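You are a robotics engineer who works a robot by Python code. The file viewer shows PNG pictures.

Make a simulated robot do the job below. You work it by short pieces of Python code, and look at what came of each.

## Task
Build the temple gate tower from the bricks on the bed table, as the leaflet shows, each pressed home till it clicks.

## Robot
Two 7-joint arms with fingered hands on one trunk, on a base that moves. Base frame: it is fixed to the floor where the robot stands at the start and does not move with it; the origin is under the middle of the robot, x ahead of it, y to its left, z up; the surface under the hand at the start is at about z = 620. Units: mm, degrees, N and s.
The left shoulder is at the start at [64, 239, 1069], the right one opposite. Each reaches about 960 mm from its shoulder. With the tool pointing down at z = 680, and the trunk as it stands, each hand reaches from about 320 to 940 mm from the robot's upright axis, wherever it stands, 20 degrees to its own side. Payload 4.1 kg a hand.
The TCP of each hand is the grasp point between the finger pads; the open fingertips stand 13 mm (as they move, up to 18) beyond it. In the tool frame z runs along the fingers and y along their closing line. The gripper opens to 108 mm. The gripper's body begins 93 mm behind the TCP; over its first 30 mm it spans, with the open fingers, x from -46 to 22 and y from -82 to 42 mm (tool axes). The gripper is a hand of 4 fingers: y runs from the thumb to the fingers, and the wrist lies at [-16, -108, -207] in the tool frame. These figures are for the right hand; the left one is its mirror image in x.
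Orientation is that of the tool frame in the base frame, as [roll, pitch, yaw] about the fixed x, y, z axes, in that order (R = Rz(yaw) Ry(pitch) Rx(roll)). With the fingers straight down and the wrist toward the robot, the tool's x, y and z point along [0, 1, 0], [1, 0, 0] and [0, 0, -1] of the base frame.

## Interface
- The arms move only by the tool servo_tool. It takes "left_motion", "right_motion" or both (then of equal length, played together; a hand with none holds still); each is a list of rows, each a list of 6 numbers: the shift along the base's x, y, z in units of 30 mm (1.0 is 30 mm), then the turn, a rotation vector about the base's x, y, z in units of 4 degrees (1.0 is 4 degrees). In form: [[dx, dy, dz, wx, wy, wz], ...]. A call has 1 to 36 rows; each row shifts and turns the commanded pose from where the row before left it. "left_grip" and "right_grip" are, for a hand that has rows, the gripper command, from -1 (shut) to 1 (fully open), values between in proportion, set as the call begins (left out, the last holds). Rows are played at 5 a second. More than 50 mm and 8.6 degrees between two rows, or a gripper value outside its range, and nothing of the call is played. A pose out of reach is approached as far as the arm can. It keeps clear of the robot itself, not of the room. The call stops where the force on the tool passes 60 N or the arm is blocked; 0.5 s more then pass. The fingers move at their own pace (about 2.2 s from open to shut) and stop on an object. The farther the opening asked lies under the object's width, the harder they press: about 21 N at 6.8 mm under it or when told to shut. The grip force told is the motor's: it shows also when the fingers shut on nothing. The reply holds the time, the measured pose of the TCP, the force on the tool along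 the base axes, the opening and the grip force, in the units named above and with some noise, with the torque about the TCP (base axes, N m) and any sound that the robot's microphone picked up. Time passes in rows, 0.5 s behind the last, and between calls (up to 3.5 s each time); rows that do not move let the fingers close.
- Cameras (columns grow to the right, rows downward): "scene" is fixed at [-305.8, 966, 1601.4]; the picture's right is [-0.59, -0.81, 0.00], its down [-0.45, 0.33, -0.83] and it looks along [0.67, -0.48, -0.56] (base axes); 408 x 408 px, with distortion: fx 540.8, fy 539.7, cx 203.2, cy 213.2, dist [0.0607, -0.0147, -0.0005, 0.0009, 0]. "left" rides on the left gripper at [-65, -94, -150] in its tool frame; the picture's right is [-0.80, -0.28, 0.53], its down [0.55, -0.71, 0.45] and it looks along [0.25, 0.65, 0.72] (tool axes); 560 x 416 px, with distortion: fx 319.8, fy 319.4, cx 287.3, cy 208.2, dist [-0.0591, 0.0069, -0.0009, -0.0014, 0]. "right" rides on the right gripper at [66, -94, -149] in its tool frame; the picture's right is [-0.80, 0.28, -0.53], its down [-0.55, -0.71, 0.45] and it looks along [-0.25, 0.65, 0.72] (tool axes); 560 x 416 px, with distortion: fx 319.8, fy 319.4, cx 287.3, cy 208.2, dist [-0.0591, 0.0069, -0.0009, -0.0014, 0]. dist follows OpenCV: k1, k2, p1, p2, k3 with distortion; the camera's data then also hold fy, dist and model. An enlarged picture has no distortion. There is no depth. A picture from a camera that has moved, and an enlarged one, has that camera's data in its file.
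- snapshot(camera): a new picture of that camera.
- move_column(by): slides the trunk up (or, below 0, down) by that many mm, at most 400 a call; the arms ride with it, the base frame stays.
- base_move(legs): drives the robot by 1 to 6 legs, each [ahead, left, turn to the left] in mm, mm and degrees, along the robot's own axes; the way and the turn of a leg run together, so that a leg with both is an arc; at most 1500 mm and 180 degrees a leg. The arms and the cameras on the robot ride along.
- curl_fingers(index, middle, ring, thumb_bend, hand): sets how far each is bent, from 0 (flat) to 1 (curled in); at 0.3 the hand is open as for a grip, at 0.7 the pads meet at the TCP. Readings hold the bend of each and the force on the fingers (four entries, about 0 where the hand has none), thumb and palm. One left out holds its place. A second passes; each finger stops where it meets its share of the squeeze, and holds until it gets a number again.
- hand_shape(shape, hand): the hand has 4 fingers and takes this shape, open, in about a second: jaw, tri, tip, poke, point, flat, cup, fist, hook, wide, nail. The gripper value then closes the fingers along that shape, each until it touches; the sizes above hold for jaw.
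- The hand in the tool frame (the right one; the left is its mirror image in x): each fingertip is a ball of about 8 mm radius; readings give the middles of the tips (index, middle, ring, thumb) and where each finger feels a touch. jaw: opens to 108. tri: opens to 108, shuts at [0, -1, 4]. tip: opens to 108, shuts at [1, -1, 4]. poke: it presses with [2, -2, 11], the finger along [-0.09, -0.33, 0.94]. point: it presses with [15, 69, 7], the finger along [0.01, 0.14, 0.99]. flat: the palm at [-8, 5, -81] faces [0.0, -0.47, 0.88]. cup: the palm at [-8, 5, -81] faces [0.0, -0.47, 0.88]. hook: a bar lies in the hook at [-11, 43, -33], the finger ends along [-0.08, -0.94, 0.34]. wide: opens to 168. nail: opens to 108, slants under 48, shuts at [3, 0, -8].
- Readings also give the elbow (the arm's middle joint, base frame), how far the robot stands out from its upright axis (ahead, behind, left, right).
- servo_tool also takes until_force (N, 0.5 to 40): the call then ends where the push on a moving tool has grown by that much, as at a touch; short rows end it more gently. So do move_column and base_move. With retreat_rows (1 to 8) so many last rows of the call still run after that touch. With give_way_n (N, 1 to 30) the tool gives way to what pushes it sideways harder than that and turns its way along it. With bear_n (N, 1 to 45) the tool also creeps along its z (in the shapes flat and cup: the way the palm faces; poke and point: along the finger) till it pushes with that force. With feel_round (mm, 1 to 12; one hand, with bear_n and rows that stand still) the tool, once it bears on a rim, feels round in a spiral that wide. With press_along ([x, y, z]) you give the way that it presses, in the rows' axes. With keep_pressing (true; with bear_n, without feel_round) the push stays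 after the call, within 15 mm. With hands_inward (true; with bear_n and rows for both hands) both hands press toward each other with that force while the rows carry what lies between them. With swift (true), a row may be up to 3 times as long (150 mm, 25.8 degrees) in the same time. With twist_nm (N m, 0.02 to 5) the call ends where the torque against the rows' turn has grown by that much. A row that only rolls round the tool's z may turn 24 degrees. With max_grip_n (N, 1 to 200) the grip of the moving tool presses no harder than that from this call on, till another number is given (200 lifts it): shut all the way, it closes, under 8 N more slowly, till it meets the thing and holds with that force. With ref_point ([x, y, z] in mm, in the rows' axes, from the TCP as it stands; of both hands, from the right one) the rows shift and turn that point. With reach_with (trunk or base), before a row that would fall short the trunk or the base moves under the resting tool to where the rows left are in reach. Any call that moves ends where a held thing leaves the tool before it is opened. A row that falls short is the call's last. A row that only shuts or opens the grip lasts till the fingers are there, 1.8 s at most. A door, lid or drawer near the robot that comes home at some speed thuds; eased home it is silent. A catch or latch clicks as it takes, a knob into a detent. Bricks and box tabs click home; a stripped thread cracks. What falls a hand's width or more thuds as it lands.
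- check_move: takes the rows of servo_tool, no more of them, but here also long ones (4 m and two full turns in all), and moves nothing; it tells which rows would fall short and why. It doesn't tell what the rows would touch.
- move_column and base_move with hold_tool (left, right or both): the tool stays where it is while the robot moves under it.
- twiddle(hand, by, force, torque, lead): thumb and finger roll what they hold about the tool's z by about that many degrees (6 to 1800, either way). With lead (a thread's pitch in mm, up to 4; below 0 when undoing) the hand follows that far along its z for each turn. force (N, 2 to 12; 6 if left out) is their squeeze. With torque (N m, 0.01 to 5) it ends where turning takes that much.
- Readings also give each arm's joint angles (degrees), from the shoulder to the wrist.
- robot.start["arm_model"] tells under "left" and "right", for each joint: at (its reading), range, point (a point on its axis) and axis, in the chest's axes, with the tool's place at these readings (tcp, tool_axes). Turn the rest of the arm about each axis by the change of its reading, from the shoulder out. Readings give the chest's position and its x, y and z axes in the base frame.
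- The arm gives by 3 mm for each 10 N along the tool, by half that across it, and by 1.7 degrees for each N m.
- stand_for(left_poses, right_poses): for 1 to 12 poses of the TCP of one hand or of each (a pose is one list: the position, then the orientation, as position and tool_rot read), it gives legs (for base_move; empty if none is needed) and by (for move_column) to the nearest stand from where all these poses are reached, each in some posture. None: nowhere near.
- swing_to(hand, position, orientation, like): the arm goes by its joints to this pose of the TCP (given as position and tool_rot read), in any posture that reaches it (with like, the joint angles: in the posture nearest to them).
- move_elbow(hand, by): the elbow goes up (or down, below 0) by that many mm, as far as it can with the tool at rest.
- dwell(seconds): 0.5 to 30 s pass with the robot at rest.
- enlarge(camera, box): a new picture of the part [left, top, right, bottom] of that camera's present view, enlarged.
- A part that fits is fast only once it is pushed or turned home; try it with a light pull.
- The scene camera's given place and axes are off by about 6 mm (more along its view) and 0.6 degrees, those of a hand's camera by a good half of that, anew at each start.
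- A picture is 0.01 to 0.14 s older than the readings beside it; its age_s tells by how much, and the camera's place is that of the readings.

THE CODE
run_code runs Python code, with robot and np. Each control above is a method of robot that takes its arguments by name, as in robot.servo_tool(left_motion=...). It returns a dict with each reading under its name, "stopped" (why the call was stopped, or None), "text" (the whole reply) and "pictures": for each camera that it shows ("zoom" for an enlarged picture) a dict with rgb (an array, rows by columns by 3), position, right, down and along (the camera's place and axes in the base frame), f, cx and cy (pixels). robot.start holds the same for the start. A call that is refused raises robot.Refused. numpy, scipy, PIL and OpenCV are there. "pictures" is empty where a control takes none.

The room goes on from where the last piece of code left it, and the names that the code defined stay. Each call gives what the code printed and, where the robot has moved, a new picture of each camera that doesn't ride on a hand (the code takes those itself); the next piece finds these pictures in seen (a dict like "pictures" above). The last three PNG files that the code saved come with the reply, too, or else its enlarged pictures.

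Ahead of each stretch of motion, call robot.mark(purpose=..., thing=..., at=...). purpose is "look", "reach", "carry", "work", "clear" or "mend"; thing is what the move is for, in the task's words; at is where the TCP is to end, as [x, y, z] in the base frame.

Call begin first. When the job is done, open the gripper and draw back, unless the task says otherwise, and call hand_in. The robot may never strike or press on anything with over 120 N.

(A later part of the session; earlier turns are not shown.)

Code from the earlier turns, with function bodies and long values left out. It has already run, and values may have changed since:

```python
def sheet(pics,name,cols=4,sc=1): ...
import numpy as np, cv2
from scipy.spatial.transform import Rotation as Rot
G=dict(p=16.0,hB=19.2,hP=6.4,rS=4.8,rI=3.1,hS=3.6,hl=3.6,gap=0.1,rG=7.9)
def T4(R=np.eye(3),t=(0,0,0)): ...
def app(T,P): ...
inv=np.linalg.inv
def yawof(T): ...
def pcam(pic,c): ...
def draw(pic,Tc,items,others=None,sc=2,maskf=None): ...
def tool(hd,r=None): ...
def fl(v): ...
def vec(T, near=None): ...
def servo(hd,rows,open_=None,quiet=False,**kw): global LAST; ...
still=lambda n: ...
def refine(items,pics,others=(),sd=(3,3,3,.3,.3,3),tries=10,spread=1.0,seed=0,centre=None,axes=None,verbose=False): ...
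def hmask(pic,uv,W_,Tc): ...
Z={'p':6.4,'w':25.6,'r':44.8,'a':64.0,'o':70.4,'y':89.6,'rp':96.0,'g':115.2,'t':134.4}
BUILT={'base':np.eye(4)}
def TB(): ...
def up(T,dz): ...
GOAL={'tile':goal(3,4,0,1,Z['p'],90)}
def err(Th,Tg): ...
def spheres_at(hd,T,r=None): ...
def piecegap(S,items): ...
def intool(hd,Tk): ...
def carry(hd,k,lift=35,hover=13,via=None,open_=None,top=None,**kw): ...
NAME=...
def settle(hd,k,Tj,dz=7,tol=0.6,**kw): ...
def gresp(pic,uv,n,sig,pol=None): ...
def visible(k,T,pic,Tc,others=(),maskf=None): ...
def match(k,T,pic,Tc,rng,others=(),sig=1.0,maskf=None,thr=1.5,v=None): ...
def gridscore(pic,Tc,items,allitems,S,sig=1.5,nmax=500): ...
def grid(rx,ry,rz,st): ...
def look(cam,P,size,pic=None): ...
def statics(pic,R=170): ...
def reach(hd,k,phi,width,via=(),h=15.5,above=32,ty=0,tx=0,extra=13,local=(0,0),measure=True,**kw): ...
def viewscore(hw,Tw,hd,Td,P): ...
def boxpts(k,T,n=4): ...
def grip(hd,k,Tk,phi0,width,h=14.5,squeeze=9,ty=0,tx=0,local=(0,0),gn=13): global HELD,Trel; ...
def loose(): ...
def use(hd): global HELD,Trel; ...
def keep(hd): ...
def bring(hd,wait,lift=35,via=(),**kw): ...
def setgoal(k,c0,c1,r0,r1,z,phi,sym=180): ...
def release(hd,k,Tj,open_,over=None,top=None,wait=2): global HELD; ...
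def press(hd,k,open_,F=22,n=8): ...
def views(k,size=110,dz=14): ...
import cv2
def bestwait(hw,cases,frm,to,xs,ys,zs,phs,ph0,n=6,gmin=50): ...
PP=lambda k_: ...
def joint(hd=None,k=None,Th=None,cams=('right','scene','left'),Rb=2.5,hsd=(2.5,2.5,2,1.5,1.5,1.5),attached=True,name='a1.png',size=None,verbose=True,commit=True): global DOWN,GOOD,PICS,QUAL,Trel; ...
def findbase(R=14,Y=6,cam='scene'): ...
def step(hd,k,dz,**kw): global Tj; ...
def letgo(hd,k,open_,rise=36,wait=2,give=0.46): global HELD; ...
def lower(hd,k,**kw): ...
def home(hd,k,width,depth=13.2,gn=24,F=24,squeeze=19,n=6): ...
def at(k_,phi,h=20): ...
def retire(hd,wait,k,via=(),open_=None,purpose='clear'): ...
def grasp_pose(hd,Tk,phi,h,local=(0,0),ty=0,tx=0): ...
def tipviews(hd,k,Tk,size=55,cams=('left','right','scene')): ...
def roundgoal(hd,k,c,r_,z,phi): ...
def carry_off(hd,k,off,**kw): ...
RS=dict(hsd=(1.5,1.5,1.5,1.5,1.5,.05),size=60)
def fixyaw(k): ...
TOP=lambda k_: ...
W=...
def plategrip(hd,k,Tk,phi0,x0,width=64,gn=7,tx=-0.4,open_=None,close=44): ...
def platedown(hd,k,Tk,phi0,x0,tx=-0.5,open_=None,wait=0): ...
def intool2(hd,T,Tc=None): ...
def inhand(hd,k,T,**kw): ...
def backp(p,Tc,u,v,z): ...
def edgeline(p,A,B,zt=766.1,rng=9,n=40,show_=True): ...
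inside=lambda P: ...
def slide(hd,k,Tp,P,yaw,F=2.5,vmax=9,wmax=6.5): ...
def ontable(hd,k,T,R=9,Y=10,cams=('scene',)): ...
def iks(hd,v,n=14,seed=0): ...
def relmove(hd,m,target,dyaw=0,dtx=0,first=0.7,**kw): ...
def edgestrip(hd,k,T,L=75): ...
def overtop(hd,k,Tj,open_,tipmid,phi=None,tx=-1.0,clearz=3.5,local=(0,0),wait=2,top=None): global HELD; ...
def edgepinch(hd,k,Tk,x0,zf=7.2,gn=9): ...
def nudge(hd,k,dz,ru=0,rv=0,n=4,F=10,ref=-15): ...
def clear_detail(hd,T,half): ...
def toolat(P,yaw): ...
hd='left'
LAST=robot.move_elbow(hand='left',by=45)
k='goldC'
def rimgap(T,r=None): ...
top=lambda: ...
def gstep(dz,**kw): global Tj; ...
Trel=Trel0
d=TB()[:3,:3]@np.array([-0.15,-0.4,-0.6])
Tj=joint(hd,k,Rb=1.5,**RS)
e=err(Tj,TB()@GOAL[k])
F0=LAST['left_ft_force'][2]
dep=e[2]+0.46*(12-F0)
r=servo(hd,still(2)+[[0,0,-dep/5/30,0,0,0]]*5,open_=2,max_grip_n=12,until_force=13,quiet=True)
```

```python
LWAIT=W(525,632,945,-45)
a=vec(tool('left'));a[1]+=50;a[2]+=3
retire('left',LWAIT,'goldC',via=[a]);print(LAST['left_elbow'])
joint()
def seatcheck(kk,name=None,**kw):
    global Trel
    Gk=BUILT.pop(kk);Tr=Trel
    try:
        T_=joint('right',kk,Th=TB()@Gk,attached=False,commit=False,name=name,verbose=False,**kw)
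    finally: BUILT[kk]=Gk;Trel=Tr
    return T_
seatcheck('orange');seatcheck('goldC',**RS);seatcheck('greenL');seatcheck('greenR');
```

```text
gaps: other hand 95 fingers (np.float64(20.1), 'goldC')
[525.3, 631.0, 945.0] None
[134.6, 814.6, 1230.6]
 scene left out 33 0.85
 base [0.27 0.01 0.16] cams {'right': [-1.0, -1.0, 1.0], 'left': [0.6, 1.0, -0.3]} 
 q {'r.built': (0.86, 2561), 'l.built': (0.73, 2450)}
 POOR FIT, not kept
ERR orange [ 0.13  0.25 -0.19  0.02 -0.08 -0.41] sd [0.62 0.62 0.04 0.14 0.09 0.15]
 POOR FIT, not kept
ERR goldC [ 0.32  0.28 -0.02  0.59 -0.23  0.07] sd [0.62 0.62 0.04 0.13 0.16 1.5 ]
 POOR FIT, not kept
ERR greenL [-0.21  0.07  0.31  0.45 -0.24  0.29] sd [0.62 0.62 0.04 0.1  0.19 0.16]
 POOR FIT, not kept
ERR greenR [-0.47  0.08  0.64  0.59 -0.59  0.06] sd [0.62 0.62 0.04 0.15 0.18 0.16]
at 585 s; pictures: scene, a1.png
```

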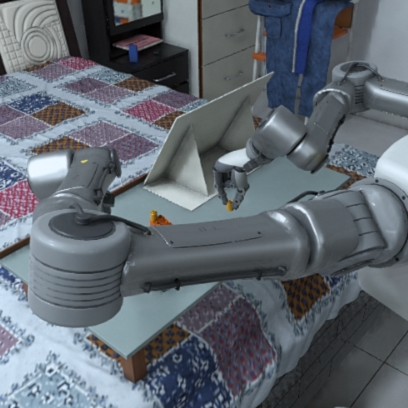

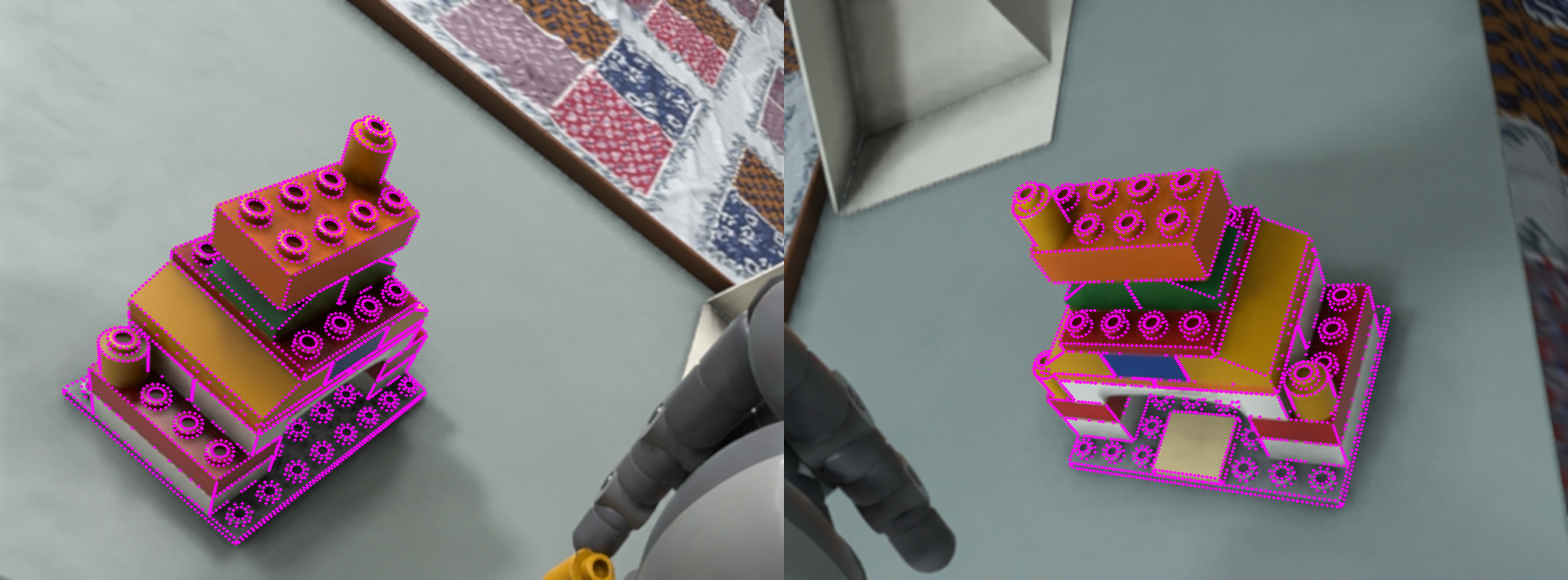

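```python
hd='right';k='goldD';use(hd)
Th,m,e=inhand(hd,k,tool(hd)@Trel,sd=(1.0,1.0,1,1.5,1.5,.1));Trel=inv(tool(hd))@Th
sh=(-0.3-m[1])/0.65;print('along sight',sh);Trel[:3,3]+=np.clip(sh,-2.5,2.5)*np.array([-0.25,0.65,0.72]);keep(hd);print(LAST['right_touch'])
roundgoal(hd,k,5,2,Z['t'],yawof(TB())+45)
carry(hd,k,lift=6,hover=13,top=14,via=[W(505,420,945,34)],quiet=True);print(LAST['right_position'],LAST['stopped'],LAST['right_elbow'],LAST['right_joint angles'])
Tj=joint(hd,k,**RS)
if GOOD: keep(hd)
print('top',top())
```

```text
piece in hand [-0.24  0.32 19.39] [-0.06  0.64  7.98] (0.77, 74)
along sight -0.9533731177867732
[[0.7, 7.8, 4.5], None, None, [-0.3, -8.2, 3.7]]
gaps: other hand 58 fingers (np.float64(13.6), 'orange') piece (np.float64(8.7), 'orange') stand 197
[525.1, 479.3, 930.1] None [475.9, 53.7, 1122.7] [89.1, 10.0, -76.5, 101.3, 52.4, -72.7, 70.1]
 in hand [ 0.15 -1.1   0.51  0.6   0.04 -0.  ] 0.76
 scene left out 0 0.0
 base [-0.14 -0.54 -0.01] cams {'right': [-0.1, 0.1, -0.6], 'left': [0.2, 0.7, 0.2]} 
 q {'r.built': (0.81, 1796), 'r.held': (0.77, 134), 'l.built': (0.71, 2585), 'l.held': (0.58, 186)}
ERR goldD [ 0.3  -0.56 12.13  0.51  0.47 -0.2 ] sd [0.62 0.62 0.05 0.14 0.15 1.5 ]
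top [ 0.45 -0.73 12.13]
at 588 s; pictures: scene, a1.png
```

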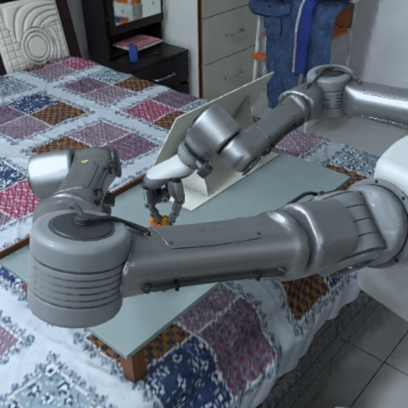

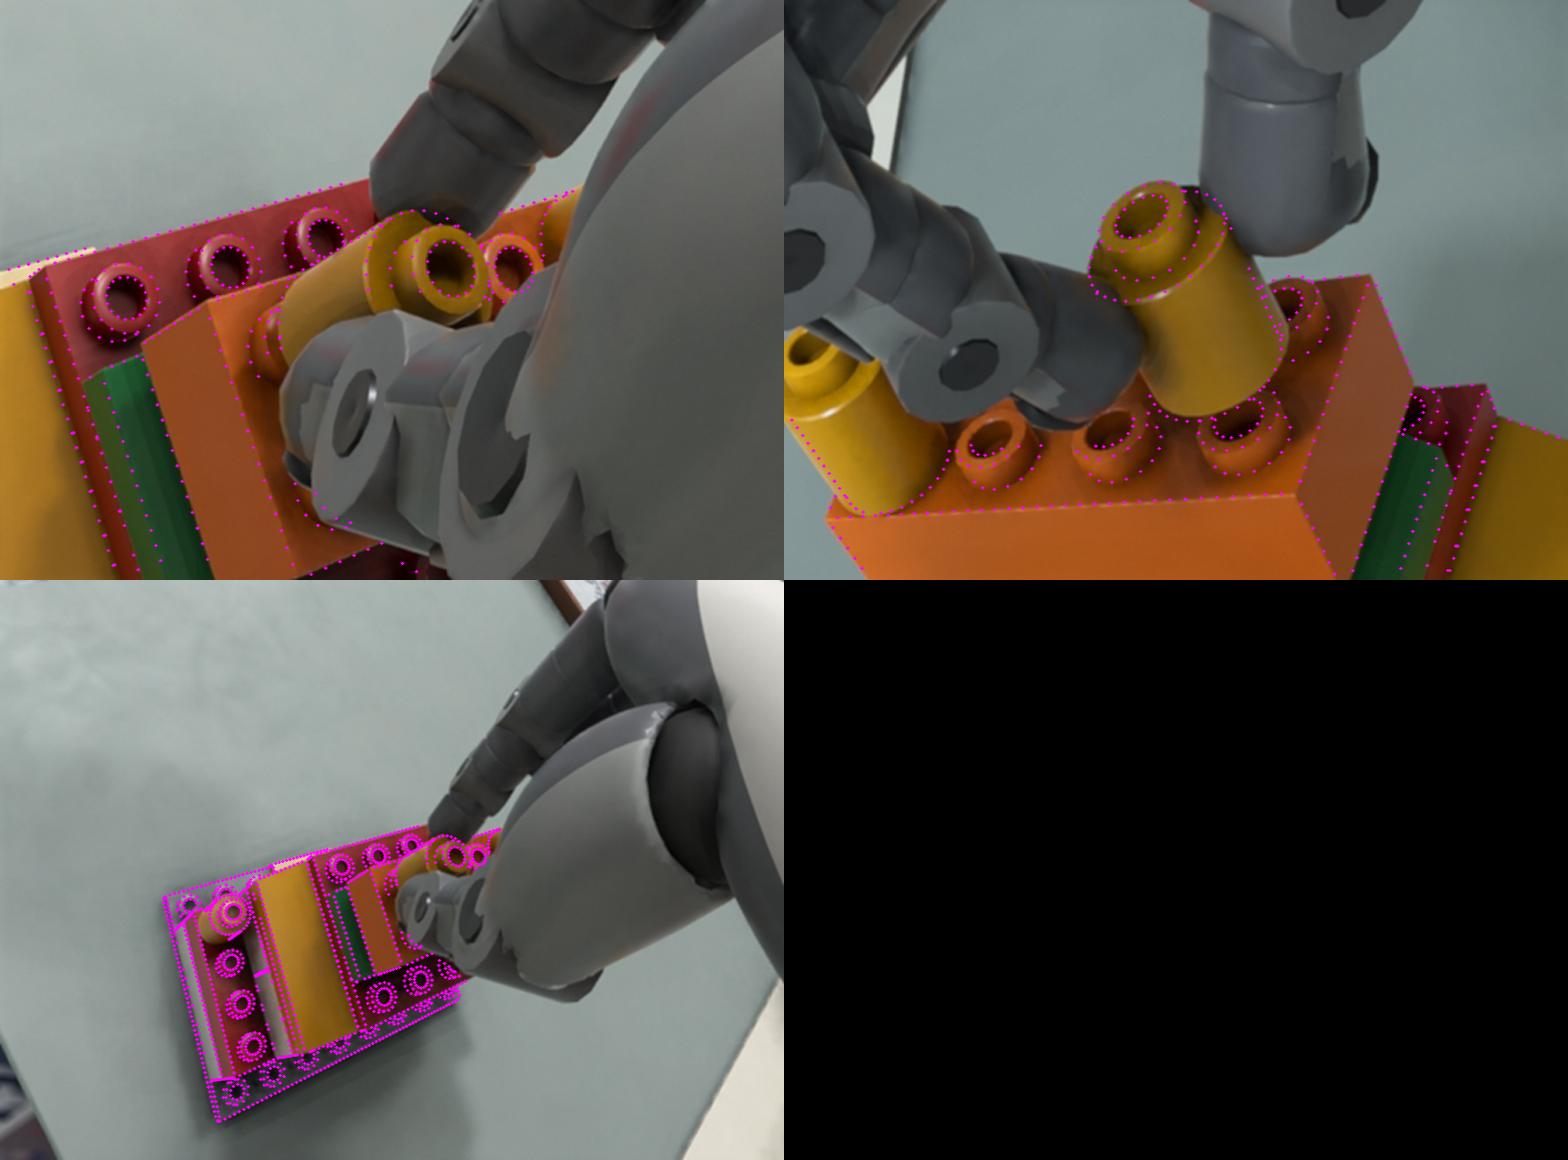

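```python
print(piecegap(spheres_at(hd,up(tool(hd),-12.5)),[('goldC',TB()@GOAL['goldC'])]))
e=gstep(5.9,vmax=3,rot=0.5)
```

```text
(np.float64(15.4), 'goldC')
pos [524.7, 479.3, 924.3] F [-0.2, 0.3, 0.4] grip 7.1 None 
 in hand [ 0.01  1.63  0.07 -0.57  0.77  0.  ] 0.73
 scene left out 23 0.35
 base [-0.1   0.16  0.07] cams {'right': [0.0, -1.1, 0.1], 'left': [0.2, 0.9, 0.2]} 
 q {'r.built': (0.81, 1688), 'r.held': (0.81, 142), 'l.built': (0.73, 2299), 'l.held': (0.59, 186)}
ERR goldD [0.48 0.04 6.49 0.48 0.97 0.18] sd [0.62 0.62 0.05 0.15 0.17 1.5 ]
top [ 0.8  -0.12  6.48]
at 589 s; pictures: scene, a1.png
```

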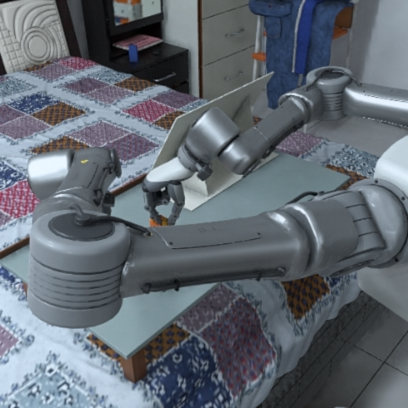

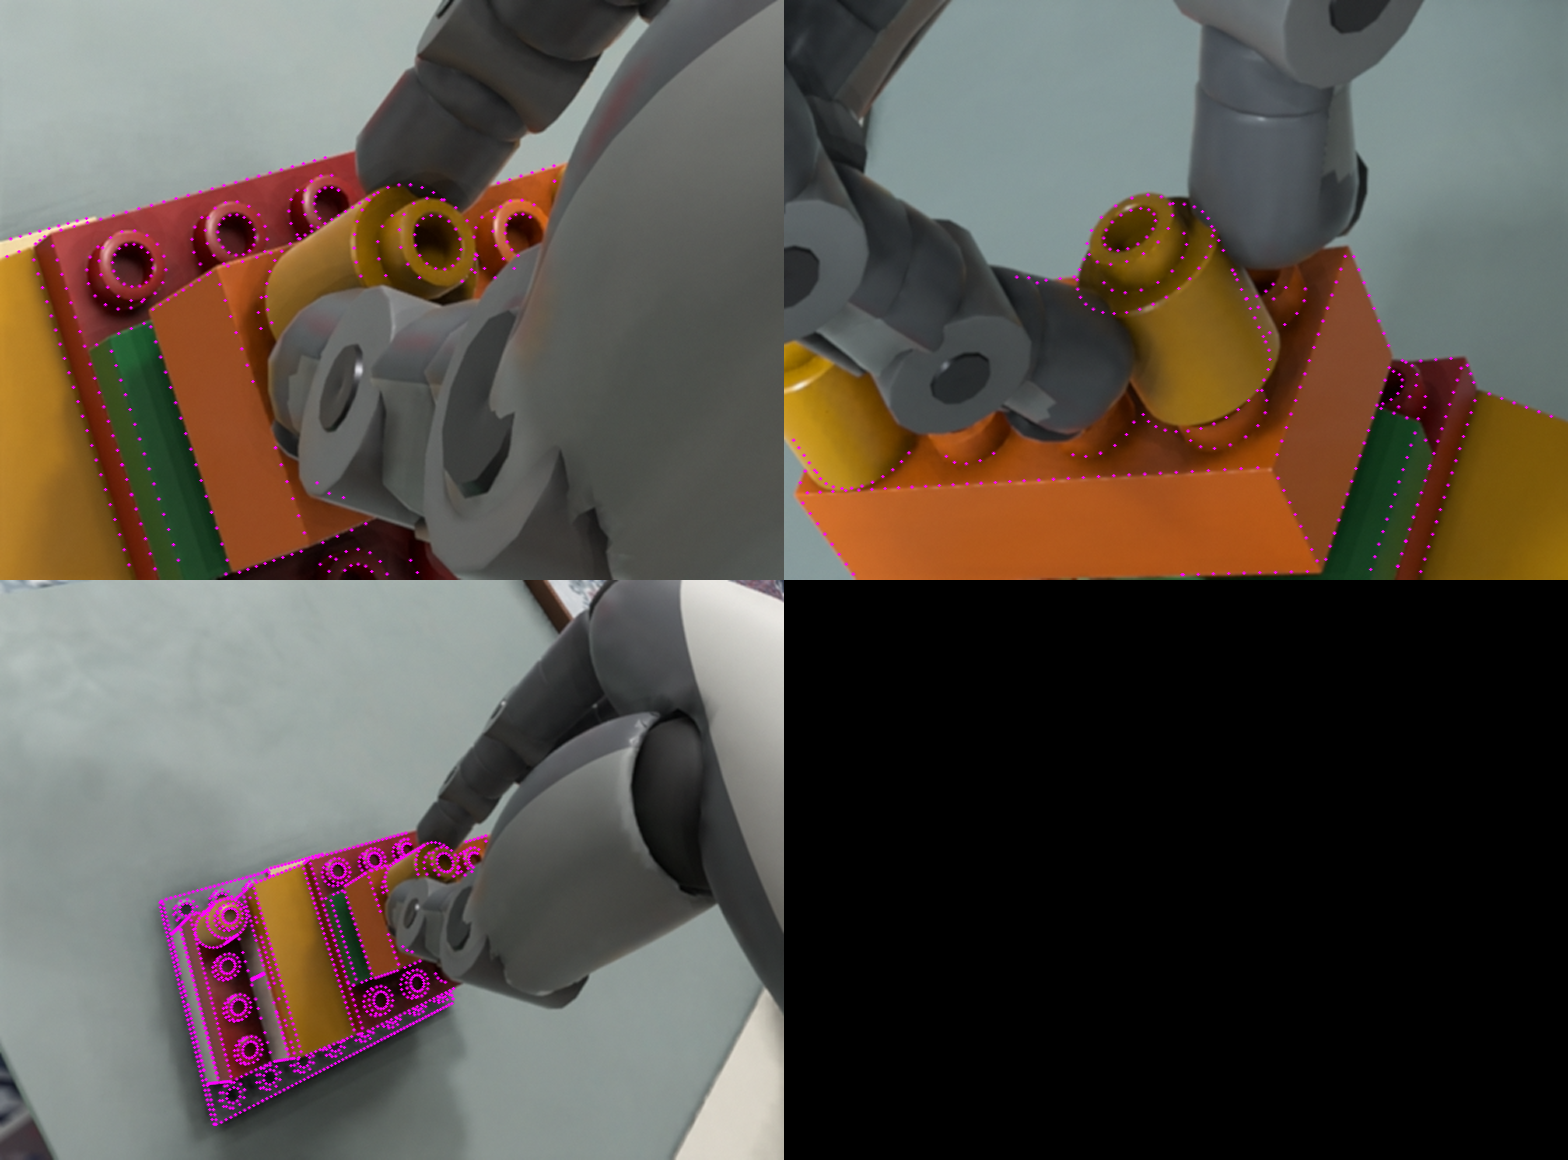

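```python
d=TB()[:3,:3]@np.array([-0.5,0.15,-1.4])
r=servo(hd,[fl(np.r_[d/60,0,0,0])]*2,quiet=True);print(r['right_position'],r['right_ft_force'])
Tj=joint(hd,k,Rb=1.5,**RS)
if GOOD: keep(hd)
print('top',top());e=err(Tj,TB()@GOAL[k]);ee=0.7*e[:2]+0.3*top()[:2]-[0.05,0.15]
if GOOD and np.linalg.norm(ee)<0.45:
    robot.mark(purpose='work',thing=NAME[k],at=fl(tool(hd)[:3,3]-[0,0,5]))
    d=TB()[:3,:3]@np.r_[-ee*0.7,-0.4]
    r=servo(hd,[fl(np.r_[d/30,0,0,0])]+[[0,0,-(e[2]-1.3)/4/30,0,0,0]]*4,quiet=True,until_force=6);print(r['right_position'],r['right_ft_force'],r['stopped'],'click' in r['text'])
    Tj=joint(hd,k,Rb=1.5,**RS)
    if GOOD: keep(hd)
    print('top',top());e=err(Tj,TB()@GOAL[k])
```

```text
[524.0, 478.7, 924.2] [0.2, -0.3, 0.1]
 in hand [-0.49  1.07 -1.41 -0.47  0.16  0.  ] 0.72
 scene left out 10 0.8
 base [-0.01  0.28 -0.01] cams {'right': [-0.2, -1.5, 0.7], 'left': [0.2, 1.1, 0.1]} 
 q {'r.built': (0.82, 1629), 'r.held': (0.82, 146), 'l.built': (0.75, 2431), 'l.held': (0.63, 178)}
ERR goldD [-0.29  0.1   4.28  0.28  1.47  0.05] sd [0.62 0.62 0.05 0.14 0.16 1.49]
top [0.2  0.   4.27]
[524.1, 480.6, 922.7] [-1.2, -0.5, 4.1] None False
 in hand [ 0.59 -3.17  1.35 -0.88  0.    0.  ] 0.81
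 scene left out 22 0.59
 base [ 0.01 -0.36 -0.06] cams {'right': [-0.2, -0.2, 1.0], 'left': [0.2, 0.8, 0.0]} 
 q {'r.built': (0.82, 1544), 'r.held': (0.83, 126), 'l.built': (0.71, 2365), 'l.held': (0.59, 180)}
ERR goldD [ 0.12  0.39  4.37 -0.29  1.78  0.34] sd [0.62 0.62 0.05 0.14 0.16 1.5 ]
top [0.72 0.49 4.36]
at 591 s; pictures: scene, a1.png
```

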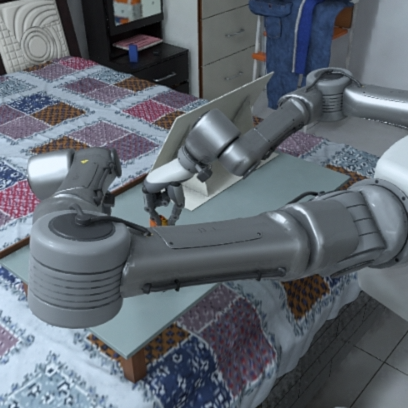

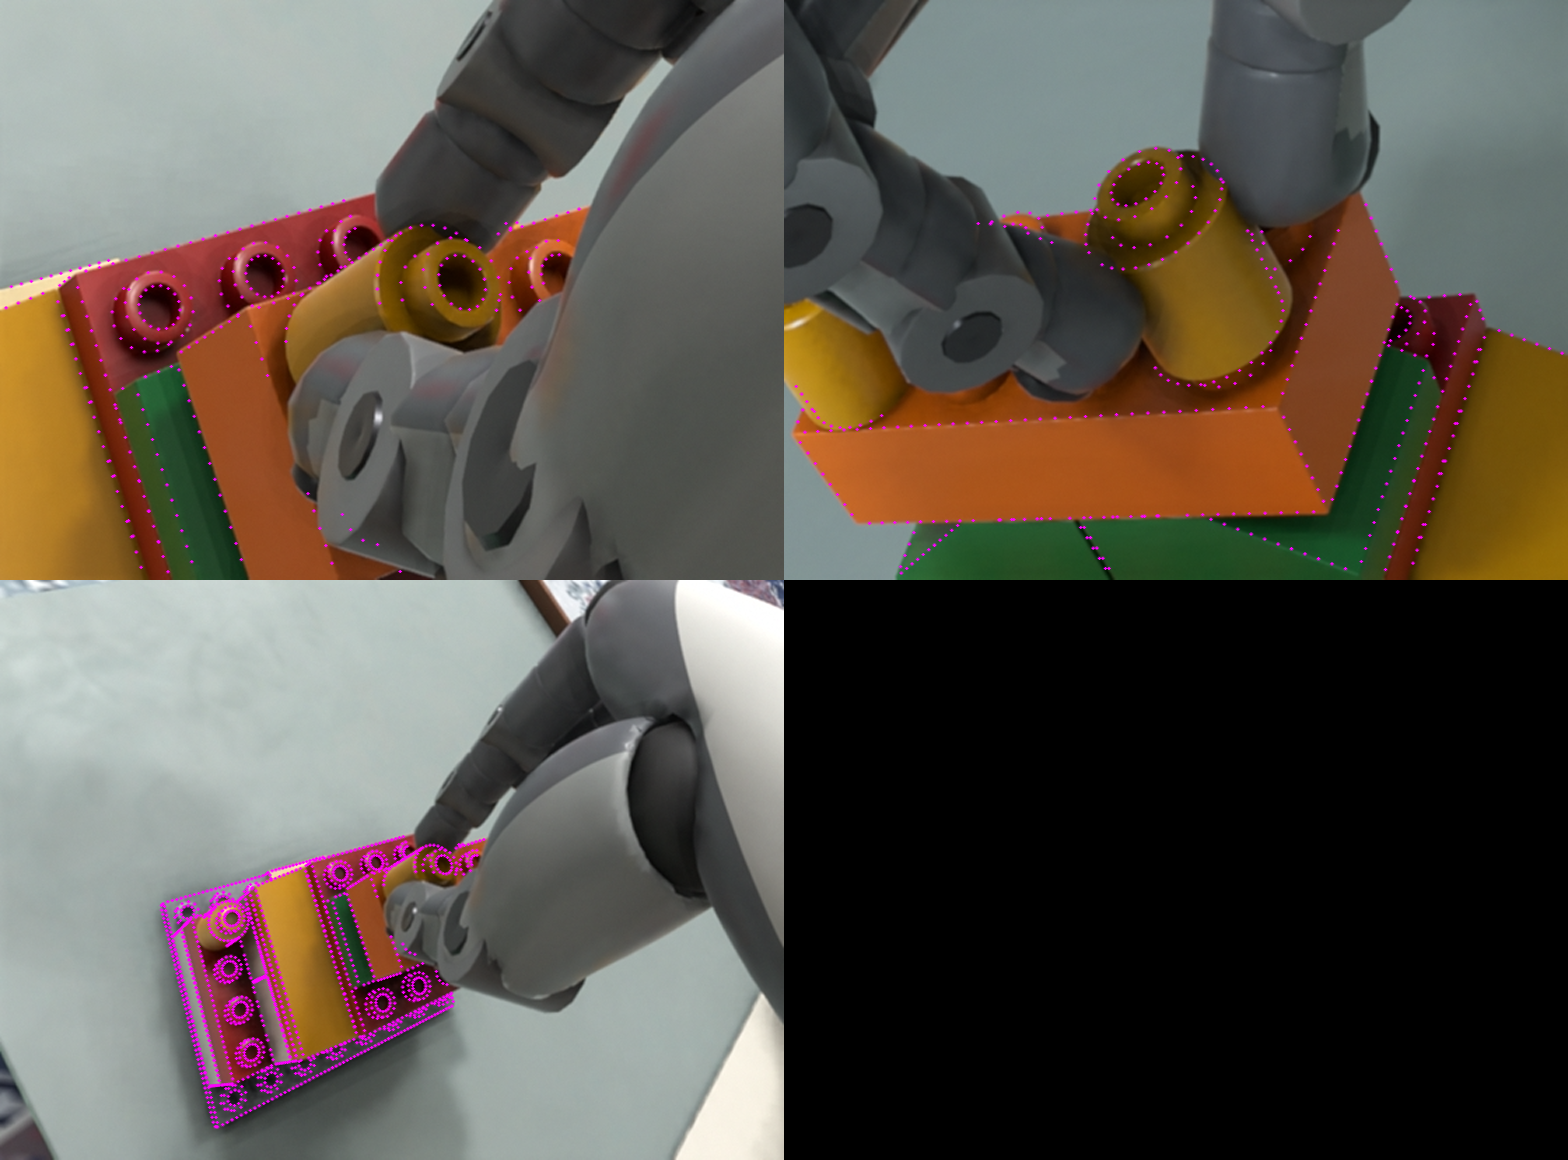

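```python
Pg=app(TB()@GOAL[k],[0,0,12])
ps=[look(c,Pg,42) for c in ('right','left')]
ims=[]
for p in ps:
    im=cv2.resize(p['rgb'],None,fx=1.4,fy=1.4,interpolation=cv2.INTER_CUBIC);im=np.clip((im/255.)**0.75*270,0,255).astype(np.uint8);ims.append(im)
print(ps[0].keys())
for rG in (7.42,7.6,7.8):
    G['rG']=rG
    T_=joint(hd,k,Th=Tj,attached=False,Rb=1.0,commit=False,verbose=False,name=None,**RS);print(rG)
G['rG']=7.6
sheet(ims,'a1.png',2)
```

```text
dict_keys(['position', 'right', 'down', 'along', 'f', 'cx', 'cy', 'age_s', 'rgb', 'cam', 'Tc', 'occ', 'mask'])
 POOR FIT, not kept
ERR goldD [ 0.13  0.48  4.32 -0.02  1.78  0.37] sd [0.62 0.62 0.05 0.15 0.16 1.5 ]
7.42
 POOR FIT, not kept
ERR goldD [ 0.03  0.07  4.37 -1.12  2.    0.37] sd [0.62 0.62 0.05 0.14 0.18 1.5 ]
7.6
 POOR FIT, not kept
ERR goldD [-0.12 -0.29  4.41 -1.82  2.3   0.29] sd [0.62 0.62 0.05 0.13 0.14 1.5 ]
7.8
at 591 s; pictures: a1.png
```

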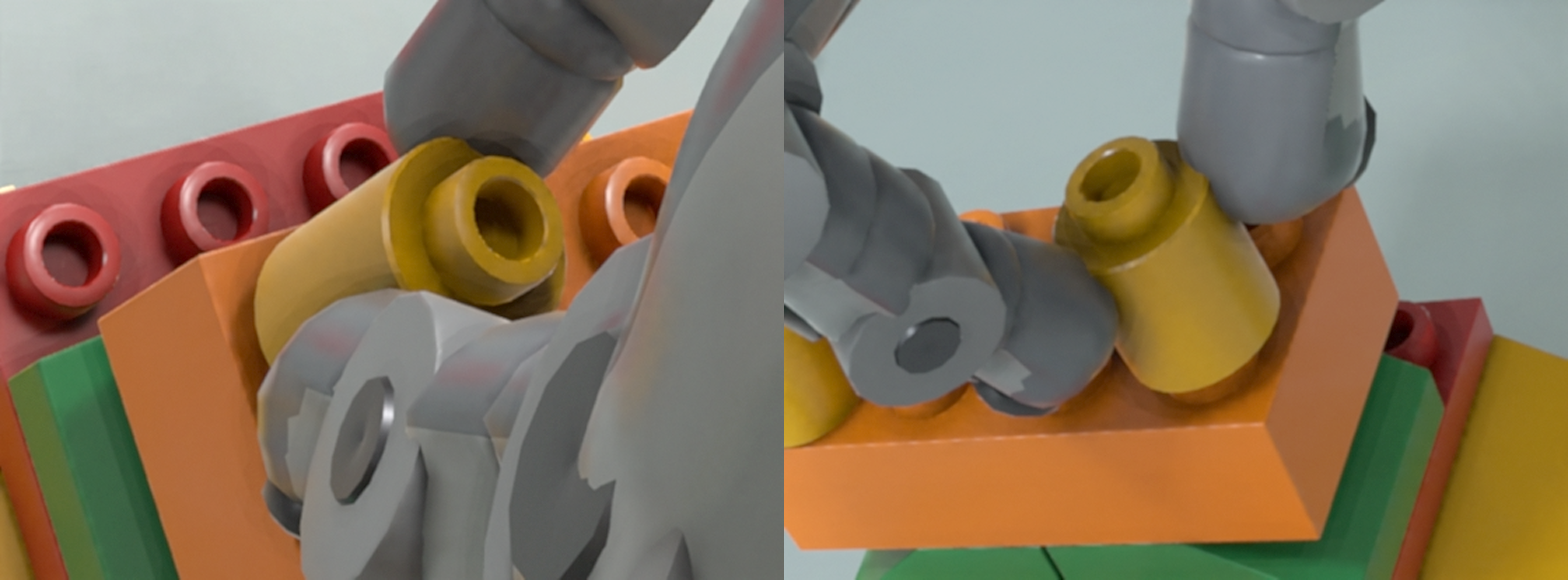

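```python
from scipy.optimize import least_squares
from scipy.ndimage import map_coordinates, gaussian_filter
def footfit(k,dz=4.3,top0=None,x0=(0.3,0.3,0,0,7.6),free_dz=False,cams=('right','left')):
    Pg=app(TB()@GOAL[k],[0,0,10]);data=[];ims=[]
    for c in cams:
        p=look(c,Pg,60);To=TB()@GOAL['orange']
        items=[('orange',To)]
        D,d,s_,q=refine(items,[p],others=[(k,Tj),('goldC',TB()@GOAL['goldC'])],sd=(1.5,1.5,1.5,.25,.25,.25),tries=4)
        F=inv(p['Tc'])@D@TB()@T4(t=GOAL[k][:3,3])      # seat frame in the camera
        I=p['rgb'].astype(float);h=gaussian_filter(I[...,1],0.7)/(gaussian_filter(I[...,0],0.7)+1e-3);data.append((p,F,h,D));print(c,d,q)
    def pts(x,F,z0):
        R=Rot.from_rotvec([x[2],x[3],0],degrees=True).as_matrix();M=F@T4(R,[x[0],x[1],z0]);C=inv(M)[:3,3];r=x[4]
        a0=np.arctan2(C[1],C[0]);da=np.arccos(r/np.hypot(C[0],C[1]));P=[];N=[]
        for a in np.linspace(a0-da,a0+da,40)[1:-1]: P.append([r*np.cos(a),r*np.sin(a),0]);N.append([-np.sin(a),np.cos(a),0])
        for s in(-1,1):
            a=a0+s*da
            for z in np.linspace(1,18,18): P.append([r*np.cos(a),r*np.sin(a),z]);N.append([0,0,1])
        P=np.array(P);N=np.array(N);return M,P,N
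    def uvn(p,x,F,z0):
        M,P,N=pts(x,F,z0);uv=pcam(p,app(M,P));t=pcam(p,app(M,P+0.05*N))-uv;t/=np.linalg.norm(t,axis=1)[:,None];n=np.c_[t[:,1],-t[:,0]]
        cen=pcam(p,app(M,np.c_[np.zeros((len(P),2)),np.where(P[:,2]>0,P[:,2],4)]));n*=np.sign(((uv-cen)*n).sum(1))[:,None];return uv,n
    x=np.r_[x0,dz].astype(float)
    for it in range(3):
        obs=[]
        for p,F,h,D in data:
            uv,n=uvn(p,x,F,x[5]);s=np.arange(-10,10.1,0.5);Q=uv[:,None]+s[None,:,None]*n[:,None];H=map_coordinates(h,[Q[...,1],Q[...,0]],order=1)
            hi=H[:,2:8].mean(1);ho=H[:,-8:-2].mean(1);ok=(hi>0.66)&(hi<0.92)&(ho<hi-0.13);E=np.zeros_like(uv)
            for i in np.where(ok)[0]:
                j=np.where(H[i]>(hi[i]+ho[i])/2)[0].max();E[i]=uv[i]+n[i]*(s[j]+0.25)
            obs.append((ok,E))
        def res(x):
            out=[]
            for (p,F,h,D),(ok,E) in zip(data,obs):
                uv,n=uvn(p,x,F,x[5]);out.append(((uv-E)*n).sum(1)[ok]/2.0)
            out.append([(x[5]-dz)/(2 if free_dz else 0.03),(x[4]-7.7)/0.25,x[2]/2,x[3]/2])
            if top0 is not None: out.append([(x[0]+19.2*np.radians(x[3])-top0[0])/0.1,(x[1]-19.2*np.radians(x[2])-top0[1])/0.1])
            return np.concatenate(out)
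        sol=least_squares(res,x,loss='soft_l1');x=sol.x
    sd=np.sqrt(np.diag(np.linalg.inv(sol.jac.T@sol.jac)));print('foot',x.round(2),'sd',sd.round(2),'n',[int(o[0].sum()) for o in obs],'rms',np.sqrt(np.mean(sol.fun**2)).round(2))
    for (p,F,h,D),(ok,E) in zip(data,obs):
        im=draw(p,p['Tc'],[('orange',D@TB()@GOAL['orange'])],sc=1.4,maskf=hmask);uv,n=uvn(p,x,F,x[5])
        for a in uv: cv2.circle(im,(int((a[0]+.5)*1.4),int((a[1]+.5)*1.4)),1,(0,255,255),-1)
        for a in E[ok]: cv2.circle(im,(int((a[0]+.5)*1.4),int((a[1]+.5)*1.4)),1,(0,0,255),-1)
        ims.append(im)
    sheet(ims,'a1.png',2);return x
x=footfit(k);x=footfit(k,top0=top()[:2])
```

```text
right [-0.59  0.11  0.12 -0.23  0.69 -0.37] (np.float64(4.15), 0.7, 77)
left [ 0.01 -0.79 -0.22  0.54  0.11 -0.15] (np.float64(3.97), 0.66, 138)
foot [-0.05 -1.11 -3.36  1.98  7.95  4.32] sd [0.15 0.13 0.78 1.46 0.09 0.04] n [35, 46] rms 0.45
right [-0.54  0.15  0.11 -0.24  0.7  -0.29] (np.float64(4.16), 0.78, 76)
left [ 0.01 -0.81 -0.24  0.56  0.11 -0.15] (np.float64(3.99), 0.65, 138)
foot [-0.11 -1.13 -4.28  2.53  7.9   4.32] sd [0.11 0.12 0.64 0.47 0.08 0.03] n [35, 48] rms 0.5
at 591 s; pictures: a1.png
```

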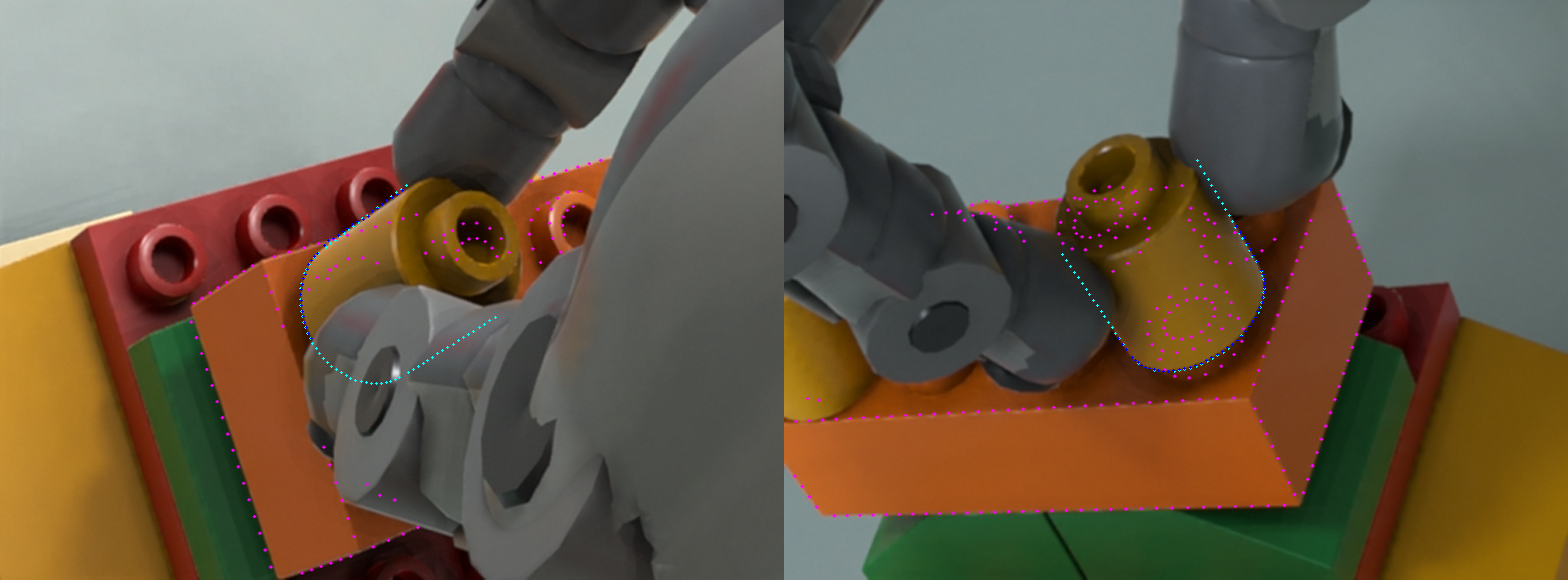

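```python
def footfit(k,dz=4.3,top0=None,x0=(0,0,0,0,7.88),free_dz=False,cams=('right','left'),size=56):
    Pg=app(TB()@GOAL[k],[0,0,10]);data=[];ims=[]
    for c in cams:
        p=look(c,Pg,size);p2=look(c,app(TB()@GOAL['orange'],[0,0,8]),105)
        items=[(a,TB()@BUILT[a]) for a in ('orange','rplate','goldC')]
        D,d,s_,q=refine(items,[p,p2],others=[(k,Tj)]+[(a,TB()@BUILT[a]) for a in ('greenL','greenR')],sd=(1.5,1.5,1.5,.3,.3,.3),tries=4)
        F=inv(p['Tc'])@D@TB()@T4(t=GOAL[k][:3,3])
        I=gaussian_filter((p['rgb']/255.)**2.2,(0.6,0.6,0));data.append((p,F,I,D));print(c,d,q)
    def uvn(p,x,F):
        R=Rot.from_rotvec([x[2],x[3],0],degrees=True).as_matrix();M=F@T4(R,[x[0],x[1],x[5]]);C=inv(M)[:3,3];r=x[4]
        a0=np.arctan2(C[1],C[0]);da=np.arccos(r/np.hypot(C[0],C[1]));P=[];N=[]
        for a in np.linspace(a0-da,a0+da,40)[1:-1]: P.append([r*np.cos(a),r*np.sin(a),0]);N.append([-np.sin(a),np.cos(a),0])
        for s in(-1,1):
            for z in np.linspace(1,18,24): P.append([r*np.cos(a0+s*da),r*np.sin(a0+s*da),z]);N.append([0,0,1])
        P=np.array(P);N=np.array(N);uv=pcam(p,app(M,P));t=pcam(p,app(M,P+0.05*N))-uv;t/=np.linalg.norm(t,axis=1)[:,None];n=np.c_[t[:,1],-t[:,0]]
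        cen=pcam(p,app(M,np.c_[np.zeros((len(P),2)),np.where(P[:,2]>0,P[:,2],4)]));n*=np.sign(((uv-cen)*n).sum(1))[:,None];return uv,n
    x=np.r_[x0,dz].astype(float)
    for it in range(4):
        obs=[]
        for p,F,I,D in data:
            uv,n=uvn(p,x,F);w=11 if it<2 else 6;s=np.arange(-w,w+.1,0.5);Q=uv[:,None]+s[None,:,None]*n[:,None]
            H=np.stack([map_coordinates(I[...,j],[Q[...,1],Q[...,0]],order=1) for j in range(3)],-1)
            ci=H[:,:4].mean(1);co=H[:,-4:].mean(1);hi=(ci[:,1]/ci[:,0])**(1/2.2);ho=(co[:,1]/co[:,0])**(1/2.2)
            ok=(hi>0.66)&(hi<0.92)&(ho<hi-0.13);E=np.zeros_like(uv)
            for i in np.where(ok)[0]:
                ro=co[i,1]/co[i,0];ri=ci[i,1]/ci[i,0];g_=H[i,:,1]-ro*H[i,:,0];o_=ri*H[i,:,0]-H[i,:,1]
                f=g_/g_[:4].mean()-o_/o_[-4:].mean();j=np.where(f>0)[0].max()
                if j>=len(s)-1: ok[i]=False;continue
                E[i]=uv[i]+n[i]*(s[j]+0.5*f[j]/(f[j]-f[j+1]))
            obs.append((ok,E))
        def res(x):
            out=[]
            for (p,F,I,D),(ok,E) in zip(data,obs):
                uv,n=uvn(p,x,F);out.append(((uv-E)*n).sum(1)[ok]/2.0)
            out.append([(x[5]-dz)/(2 if free_dz else 0.03),(x[4]-7.85)/0.15,x[2]/3,x[3]/3])
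            if top0 is not None: out.append([(x[0]+19.2*np.radians(x[3])-top0[0])/0.15,(x[1]-19.2*np.radians(x[2])-top0[1])/0.15,(x[5]-top0[2])/0.15])
            return np.concatenate(out)
        sol=least_squares(res,x,loss='soft_l1');x=sol.x
    sd=np.sqrt(np.diag(np.linalg.inv(sol.jac.T@sol.jac)));print('foot',x.round(2),'sd',sd.round(2),'n',[int(o[0].sum()) for o in obs],'rms',np.sqrt(np.mean(sol.fun**2)).round(2),'-> top',np.round([x[0]+19.2*np.radians(x[3]),x[1]-19.2*np.radians(x[2])],2))
    for (p,F,I,D),(ok,E) in zip(data,obs):
        Tg=D@TB()@T4(t=GOAL[k][:3,3])@T4(Rot.from_rotvec([x[2],x[3],0],degrees=True).as_matrix(),[x[0],x[1],x[5]])
        im=draw(p,p['Tc'],[('orange',D@TB()@GOAL['orange']),(k,Tg)],sc=1.4,maskf=hmask)
        for a in E[ok]: cv2.circle(im,(int((a[0]+.5)*1.4),int((a[1]+.5)*1.4)),1,(0,0,255),-1)
        ims.append(im)
    sheet(ims,'a1.png',2);return x
G['rG']=7.7
x=footfit(k,free_dz=True);x=footfit(k)
```

```text
right [ 0.29  0.21 -0.93 -0.46  0.33 -0.32] (np.float64(4.19), 0.78, 604)
left [-0.08 -0.83 -0.22  0.33  0.39 -0.19] (np.float64(3.81), 0.73, 657)
foot [-0.44 -1.   -2.89  2.96  7.68  4.57] sd [0.13 0.11 0.67 1.47 0.08 0.11] n [42, 53] rms 0.5 -> top [ 0.55 -0.03]
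right [ 0.33  0.22 -0.99 -0.45  0.34 -0.32] (np.float64(4.2), 0.79, 602)
left [-0.09 -0.84 -0.19  0.33  0.36 -0.21] (np.float64(3.82), 0.73, 659)
foot [-0.4  -1.11 -3.43  3.81  7.69  4.32] sd [0.14 0.1  0.67 1.54 0.08 0.04] n [42, 53] rms 0.55 -> top [0.88 0.04]
at 591 s; pictures: a1.png
```

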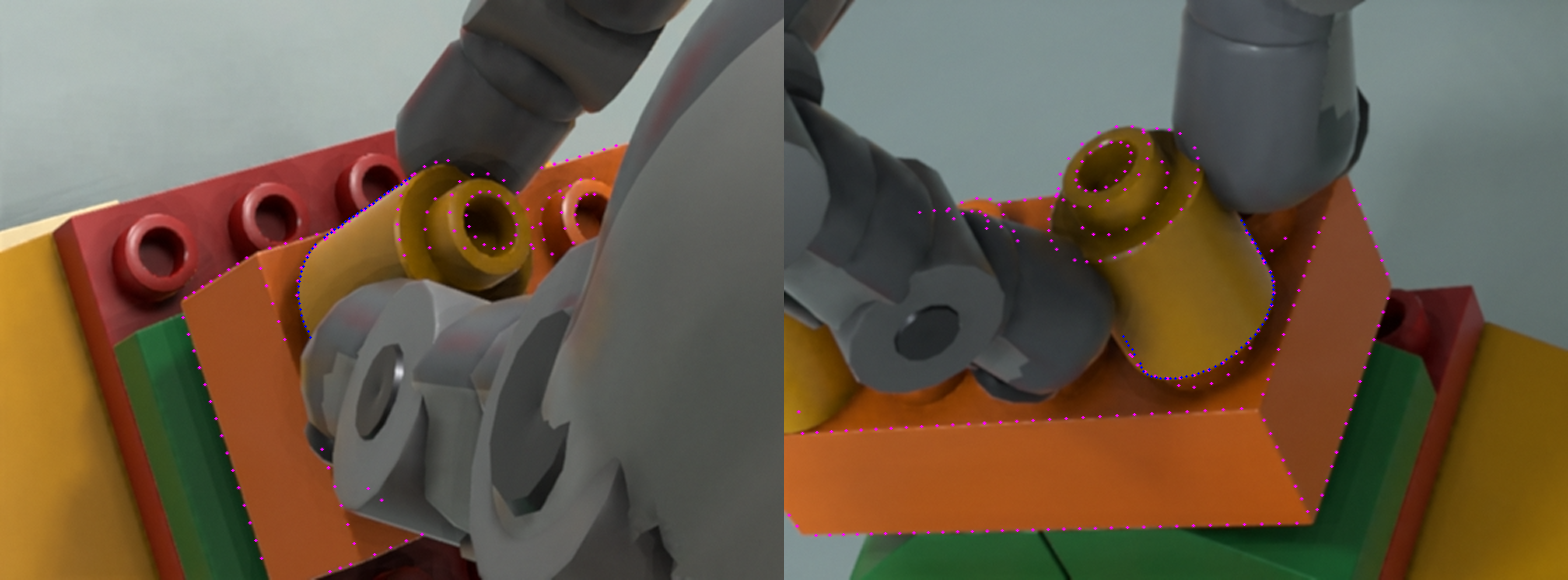

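```python
robot.mark(purpose='mend',thing=NAME[k],at=fl(tool(hd)[:3,3]-[0,0,3]))
B=TB()[:3,:3];d=B@np.array([0.45,1.05,0]);w=B@np.array([2.1,-2.2,0])
r=servo(hd,[[0,0,3.2/30,0,0,0]]+[fl(np.r_[d/60,w/8])]*2,ref_point=[0,0,-18],quiet=True);print(r['right_position'],r['right_tool_rot'],r['right_ft_force'])
Tj=joint(hd,k,Rb=1.5,name=None,**RS)
if GOOD: keep(hd)
print('top',top());x=footfit(k,dz=err(Tj,TB()@GOAL[k])[2],free_dz=True)
```

```text
[524.0, 479.2, 923.1] [177.8, -0.1, 134.1] [0.4, -1.4, -0.8]
 in hand [-0.51  0.42  0.66 -2.11 -0.91  0.  ] 0.85
 scene left out 14 0.57
 POOR FIT, not kept
 base [-0.21 -0.06  0.01] cams {'right': [0.3, -0.4, -0.0], 'left': [-0.1, 0.5, 0.1]} 
 q {'r.built': (0.82, 1648), 'r.held': (0.81, 138), 'l.built': (0.72, 2283), 'l.held': (0.52, 180)}
ERR goldD [ 0.99  0.01  4.47  0.13 -1.02  0.5 ] sd [0.62 0.62 0.05 0.13 0.15 1.5 ]
top [ 0.43 -0.11  4.46]
right [-0.59  0.4   0.15 -0.48  0.38 -0.27] (np.float64(4.1), 0.75, 631)
left [-0.2  -0.47  0.13  0.36  0.32 -0.21] (np.float64(3.92), 0.74, 675)
foot [-0.14 -1.01 -1.59  1.32  7.65  4.69] sd [0.13 0.11 0.62 1.22 0.08 0.11] n [43, 55] rms 0.52 -> top [ 0.3  -0.48]
at 593 s; pictures: scene, a1.png
```

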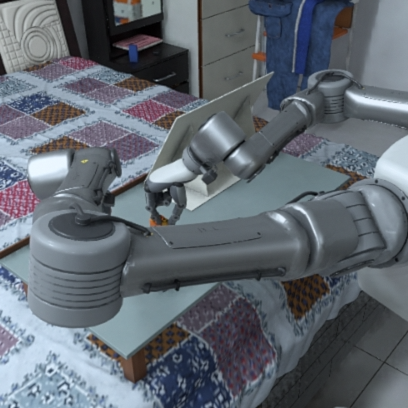

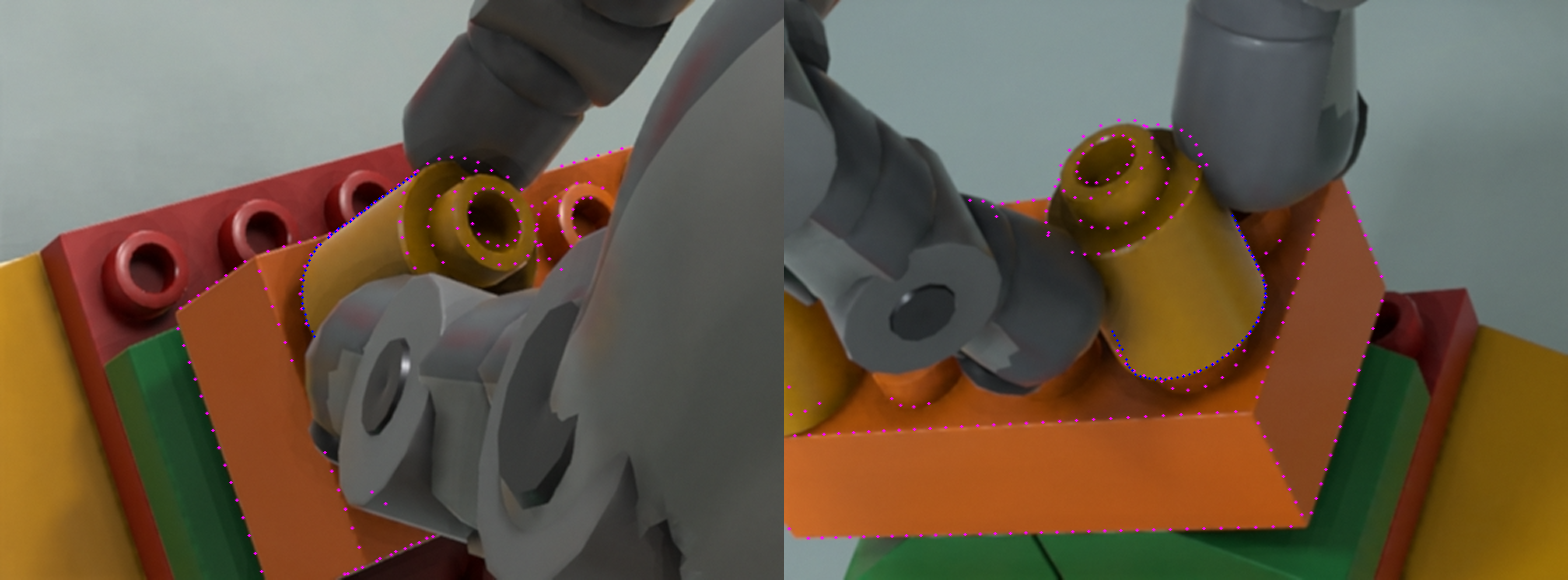

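```python
d=B@np.array([0.0,0.75,0])
r=servo(hd,[[0,0,0.5/30,0,0,0],fl(np.r_[d/30,0,0,0])],quiet=True);print(r['right_position'],r['right_tool_rot'],r['right_ft_force'])
G['rG']=7.55
Tj=joint(hd,k,Rb=1.5,name=None,**RS)
if GOOD: keep(hd)
print('top',top());x=footfit(k,dz=err(Tj,TB()@GOAL[k])[2]+0.3,free_dz=True)
```

```text
[524.1, 481.7, 924.0] [177.8, 0.0, 134.1] [-0.1, 0.9, 0.8]
 in hand [-0.89 -0.84 -1.64 -1.77  0.06  0.  ] 0.78
 scene left out 19 0.37
 base [ 0.07 -0.26 -0.03] cams {'right': [-0.3, -0.1, 1.3], 'left': [0.3, 0.5, -0.0]} 
 q {'r.built': (0.82, 1515), 'r.held': (0.75, 118), 'l.built': (0.72, 2245), 'l.held': (0.59, 174)}
ERR goldD [-0.82  1.55  4.38 -0.    0.98  0.58] sd [0.62 0.62 0.05 0.13 0.15 1.5 ]
top [-0.49  1.56  4.38]
right [ 0.05  0.08 -0.73 -0.29  0.33 -0.2 ] (np.float64(4.02), 0.72, 615)
left [-0.22 -0.48 -0.11  0.38  0.36 -0.11] (np.float64(3.93), 0.73, 646)
foot [-0.87  0.69 -1.58  0.87  7.74  4.66] sd [0.12 0.11 0.6  1.17 0.07 0.11] n [41, 55] rms 0.48 -> top [-0.58  1.22]
at 593 s; pictures: scene, a1.png
```

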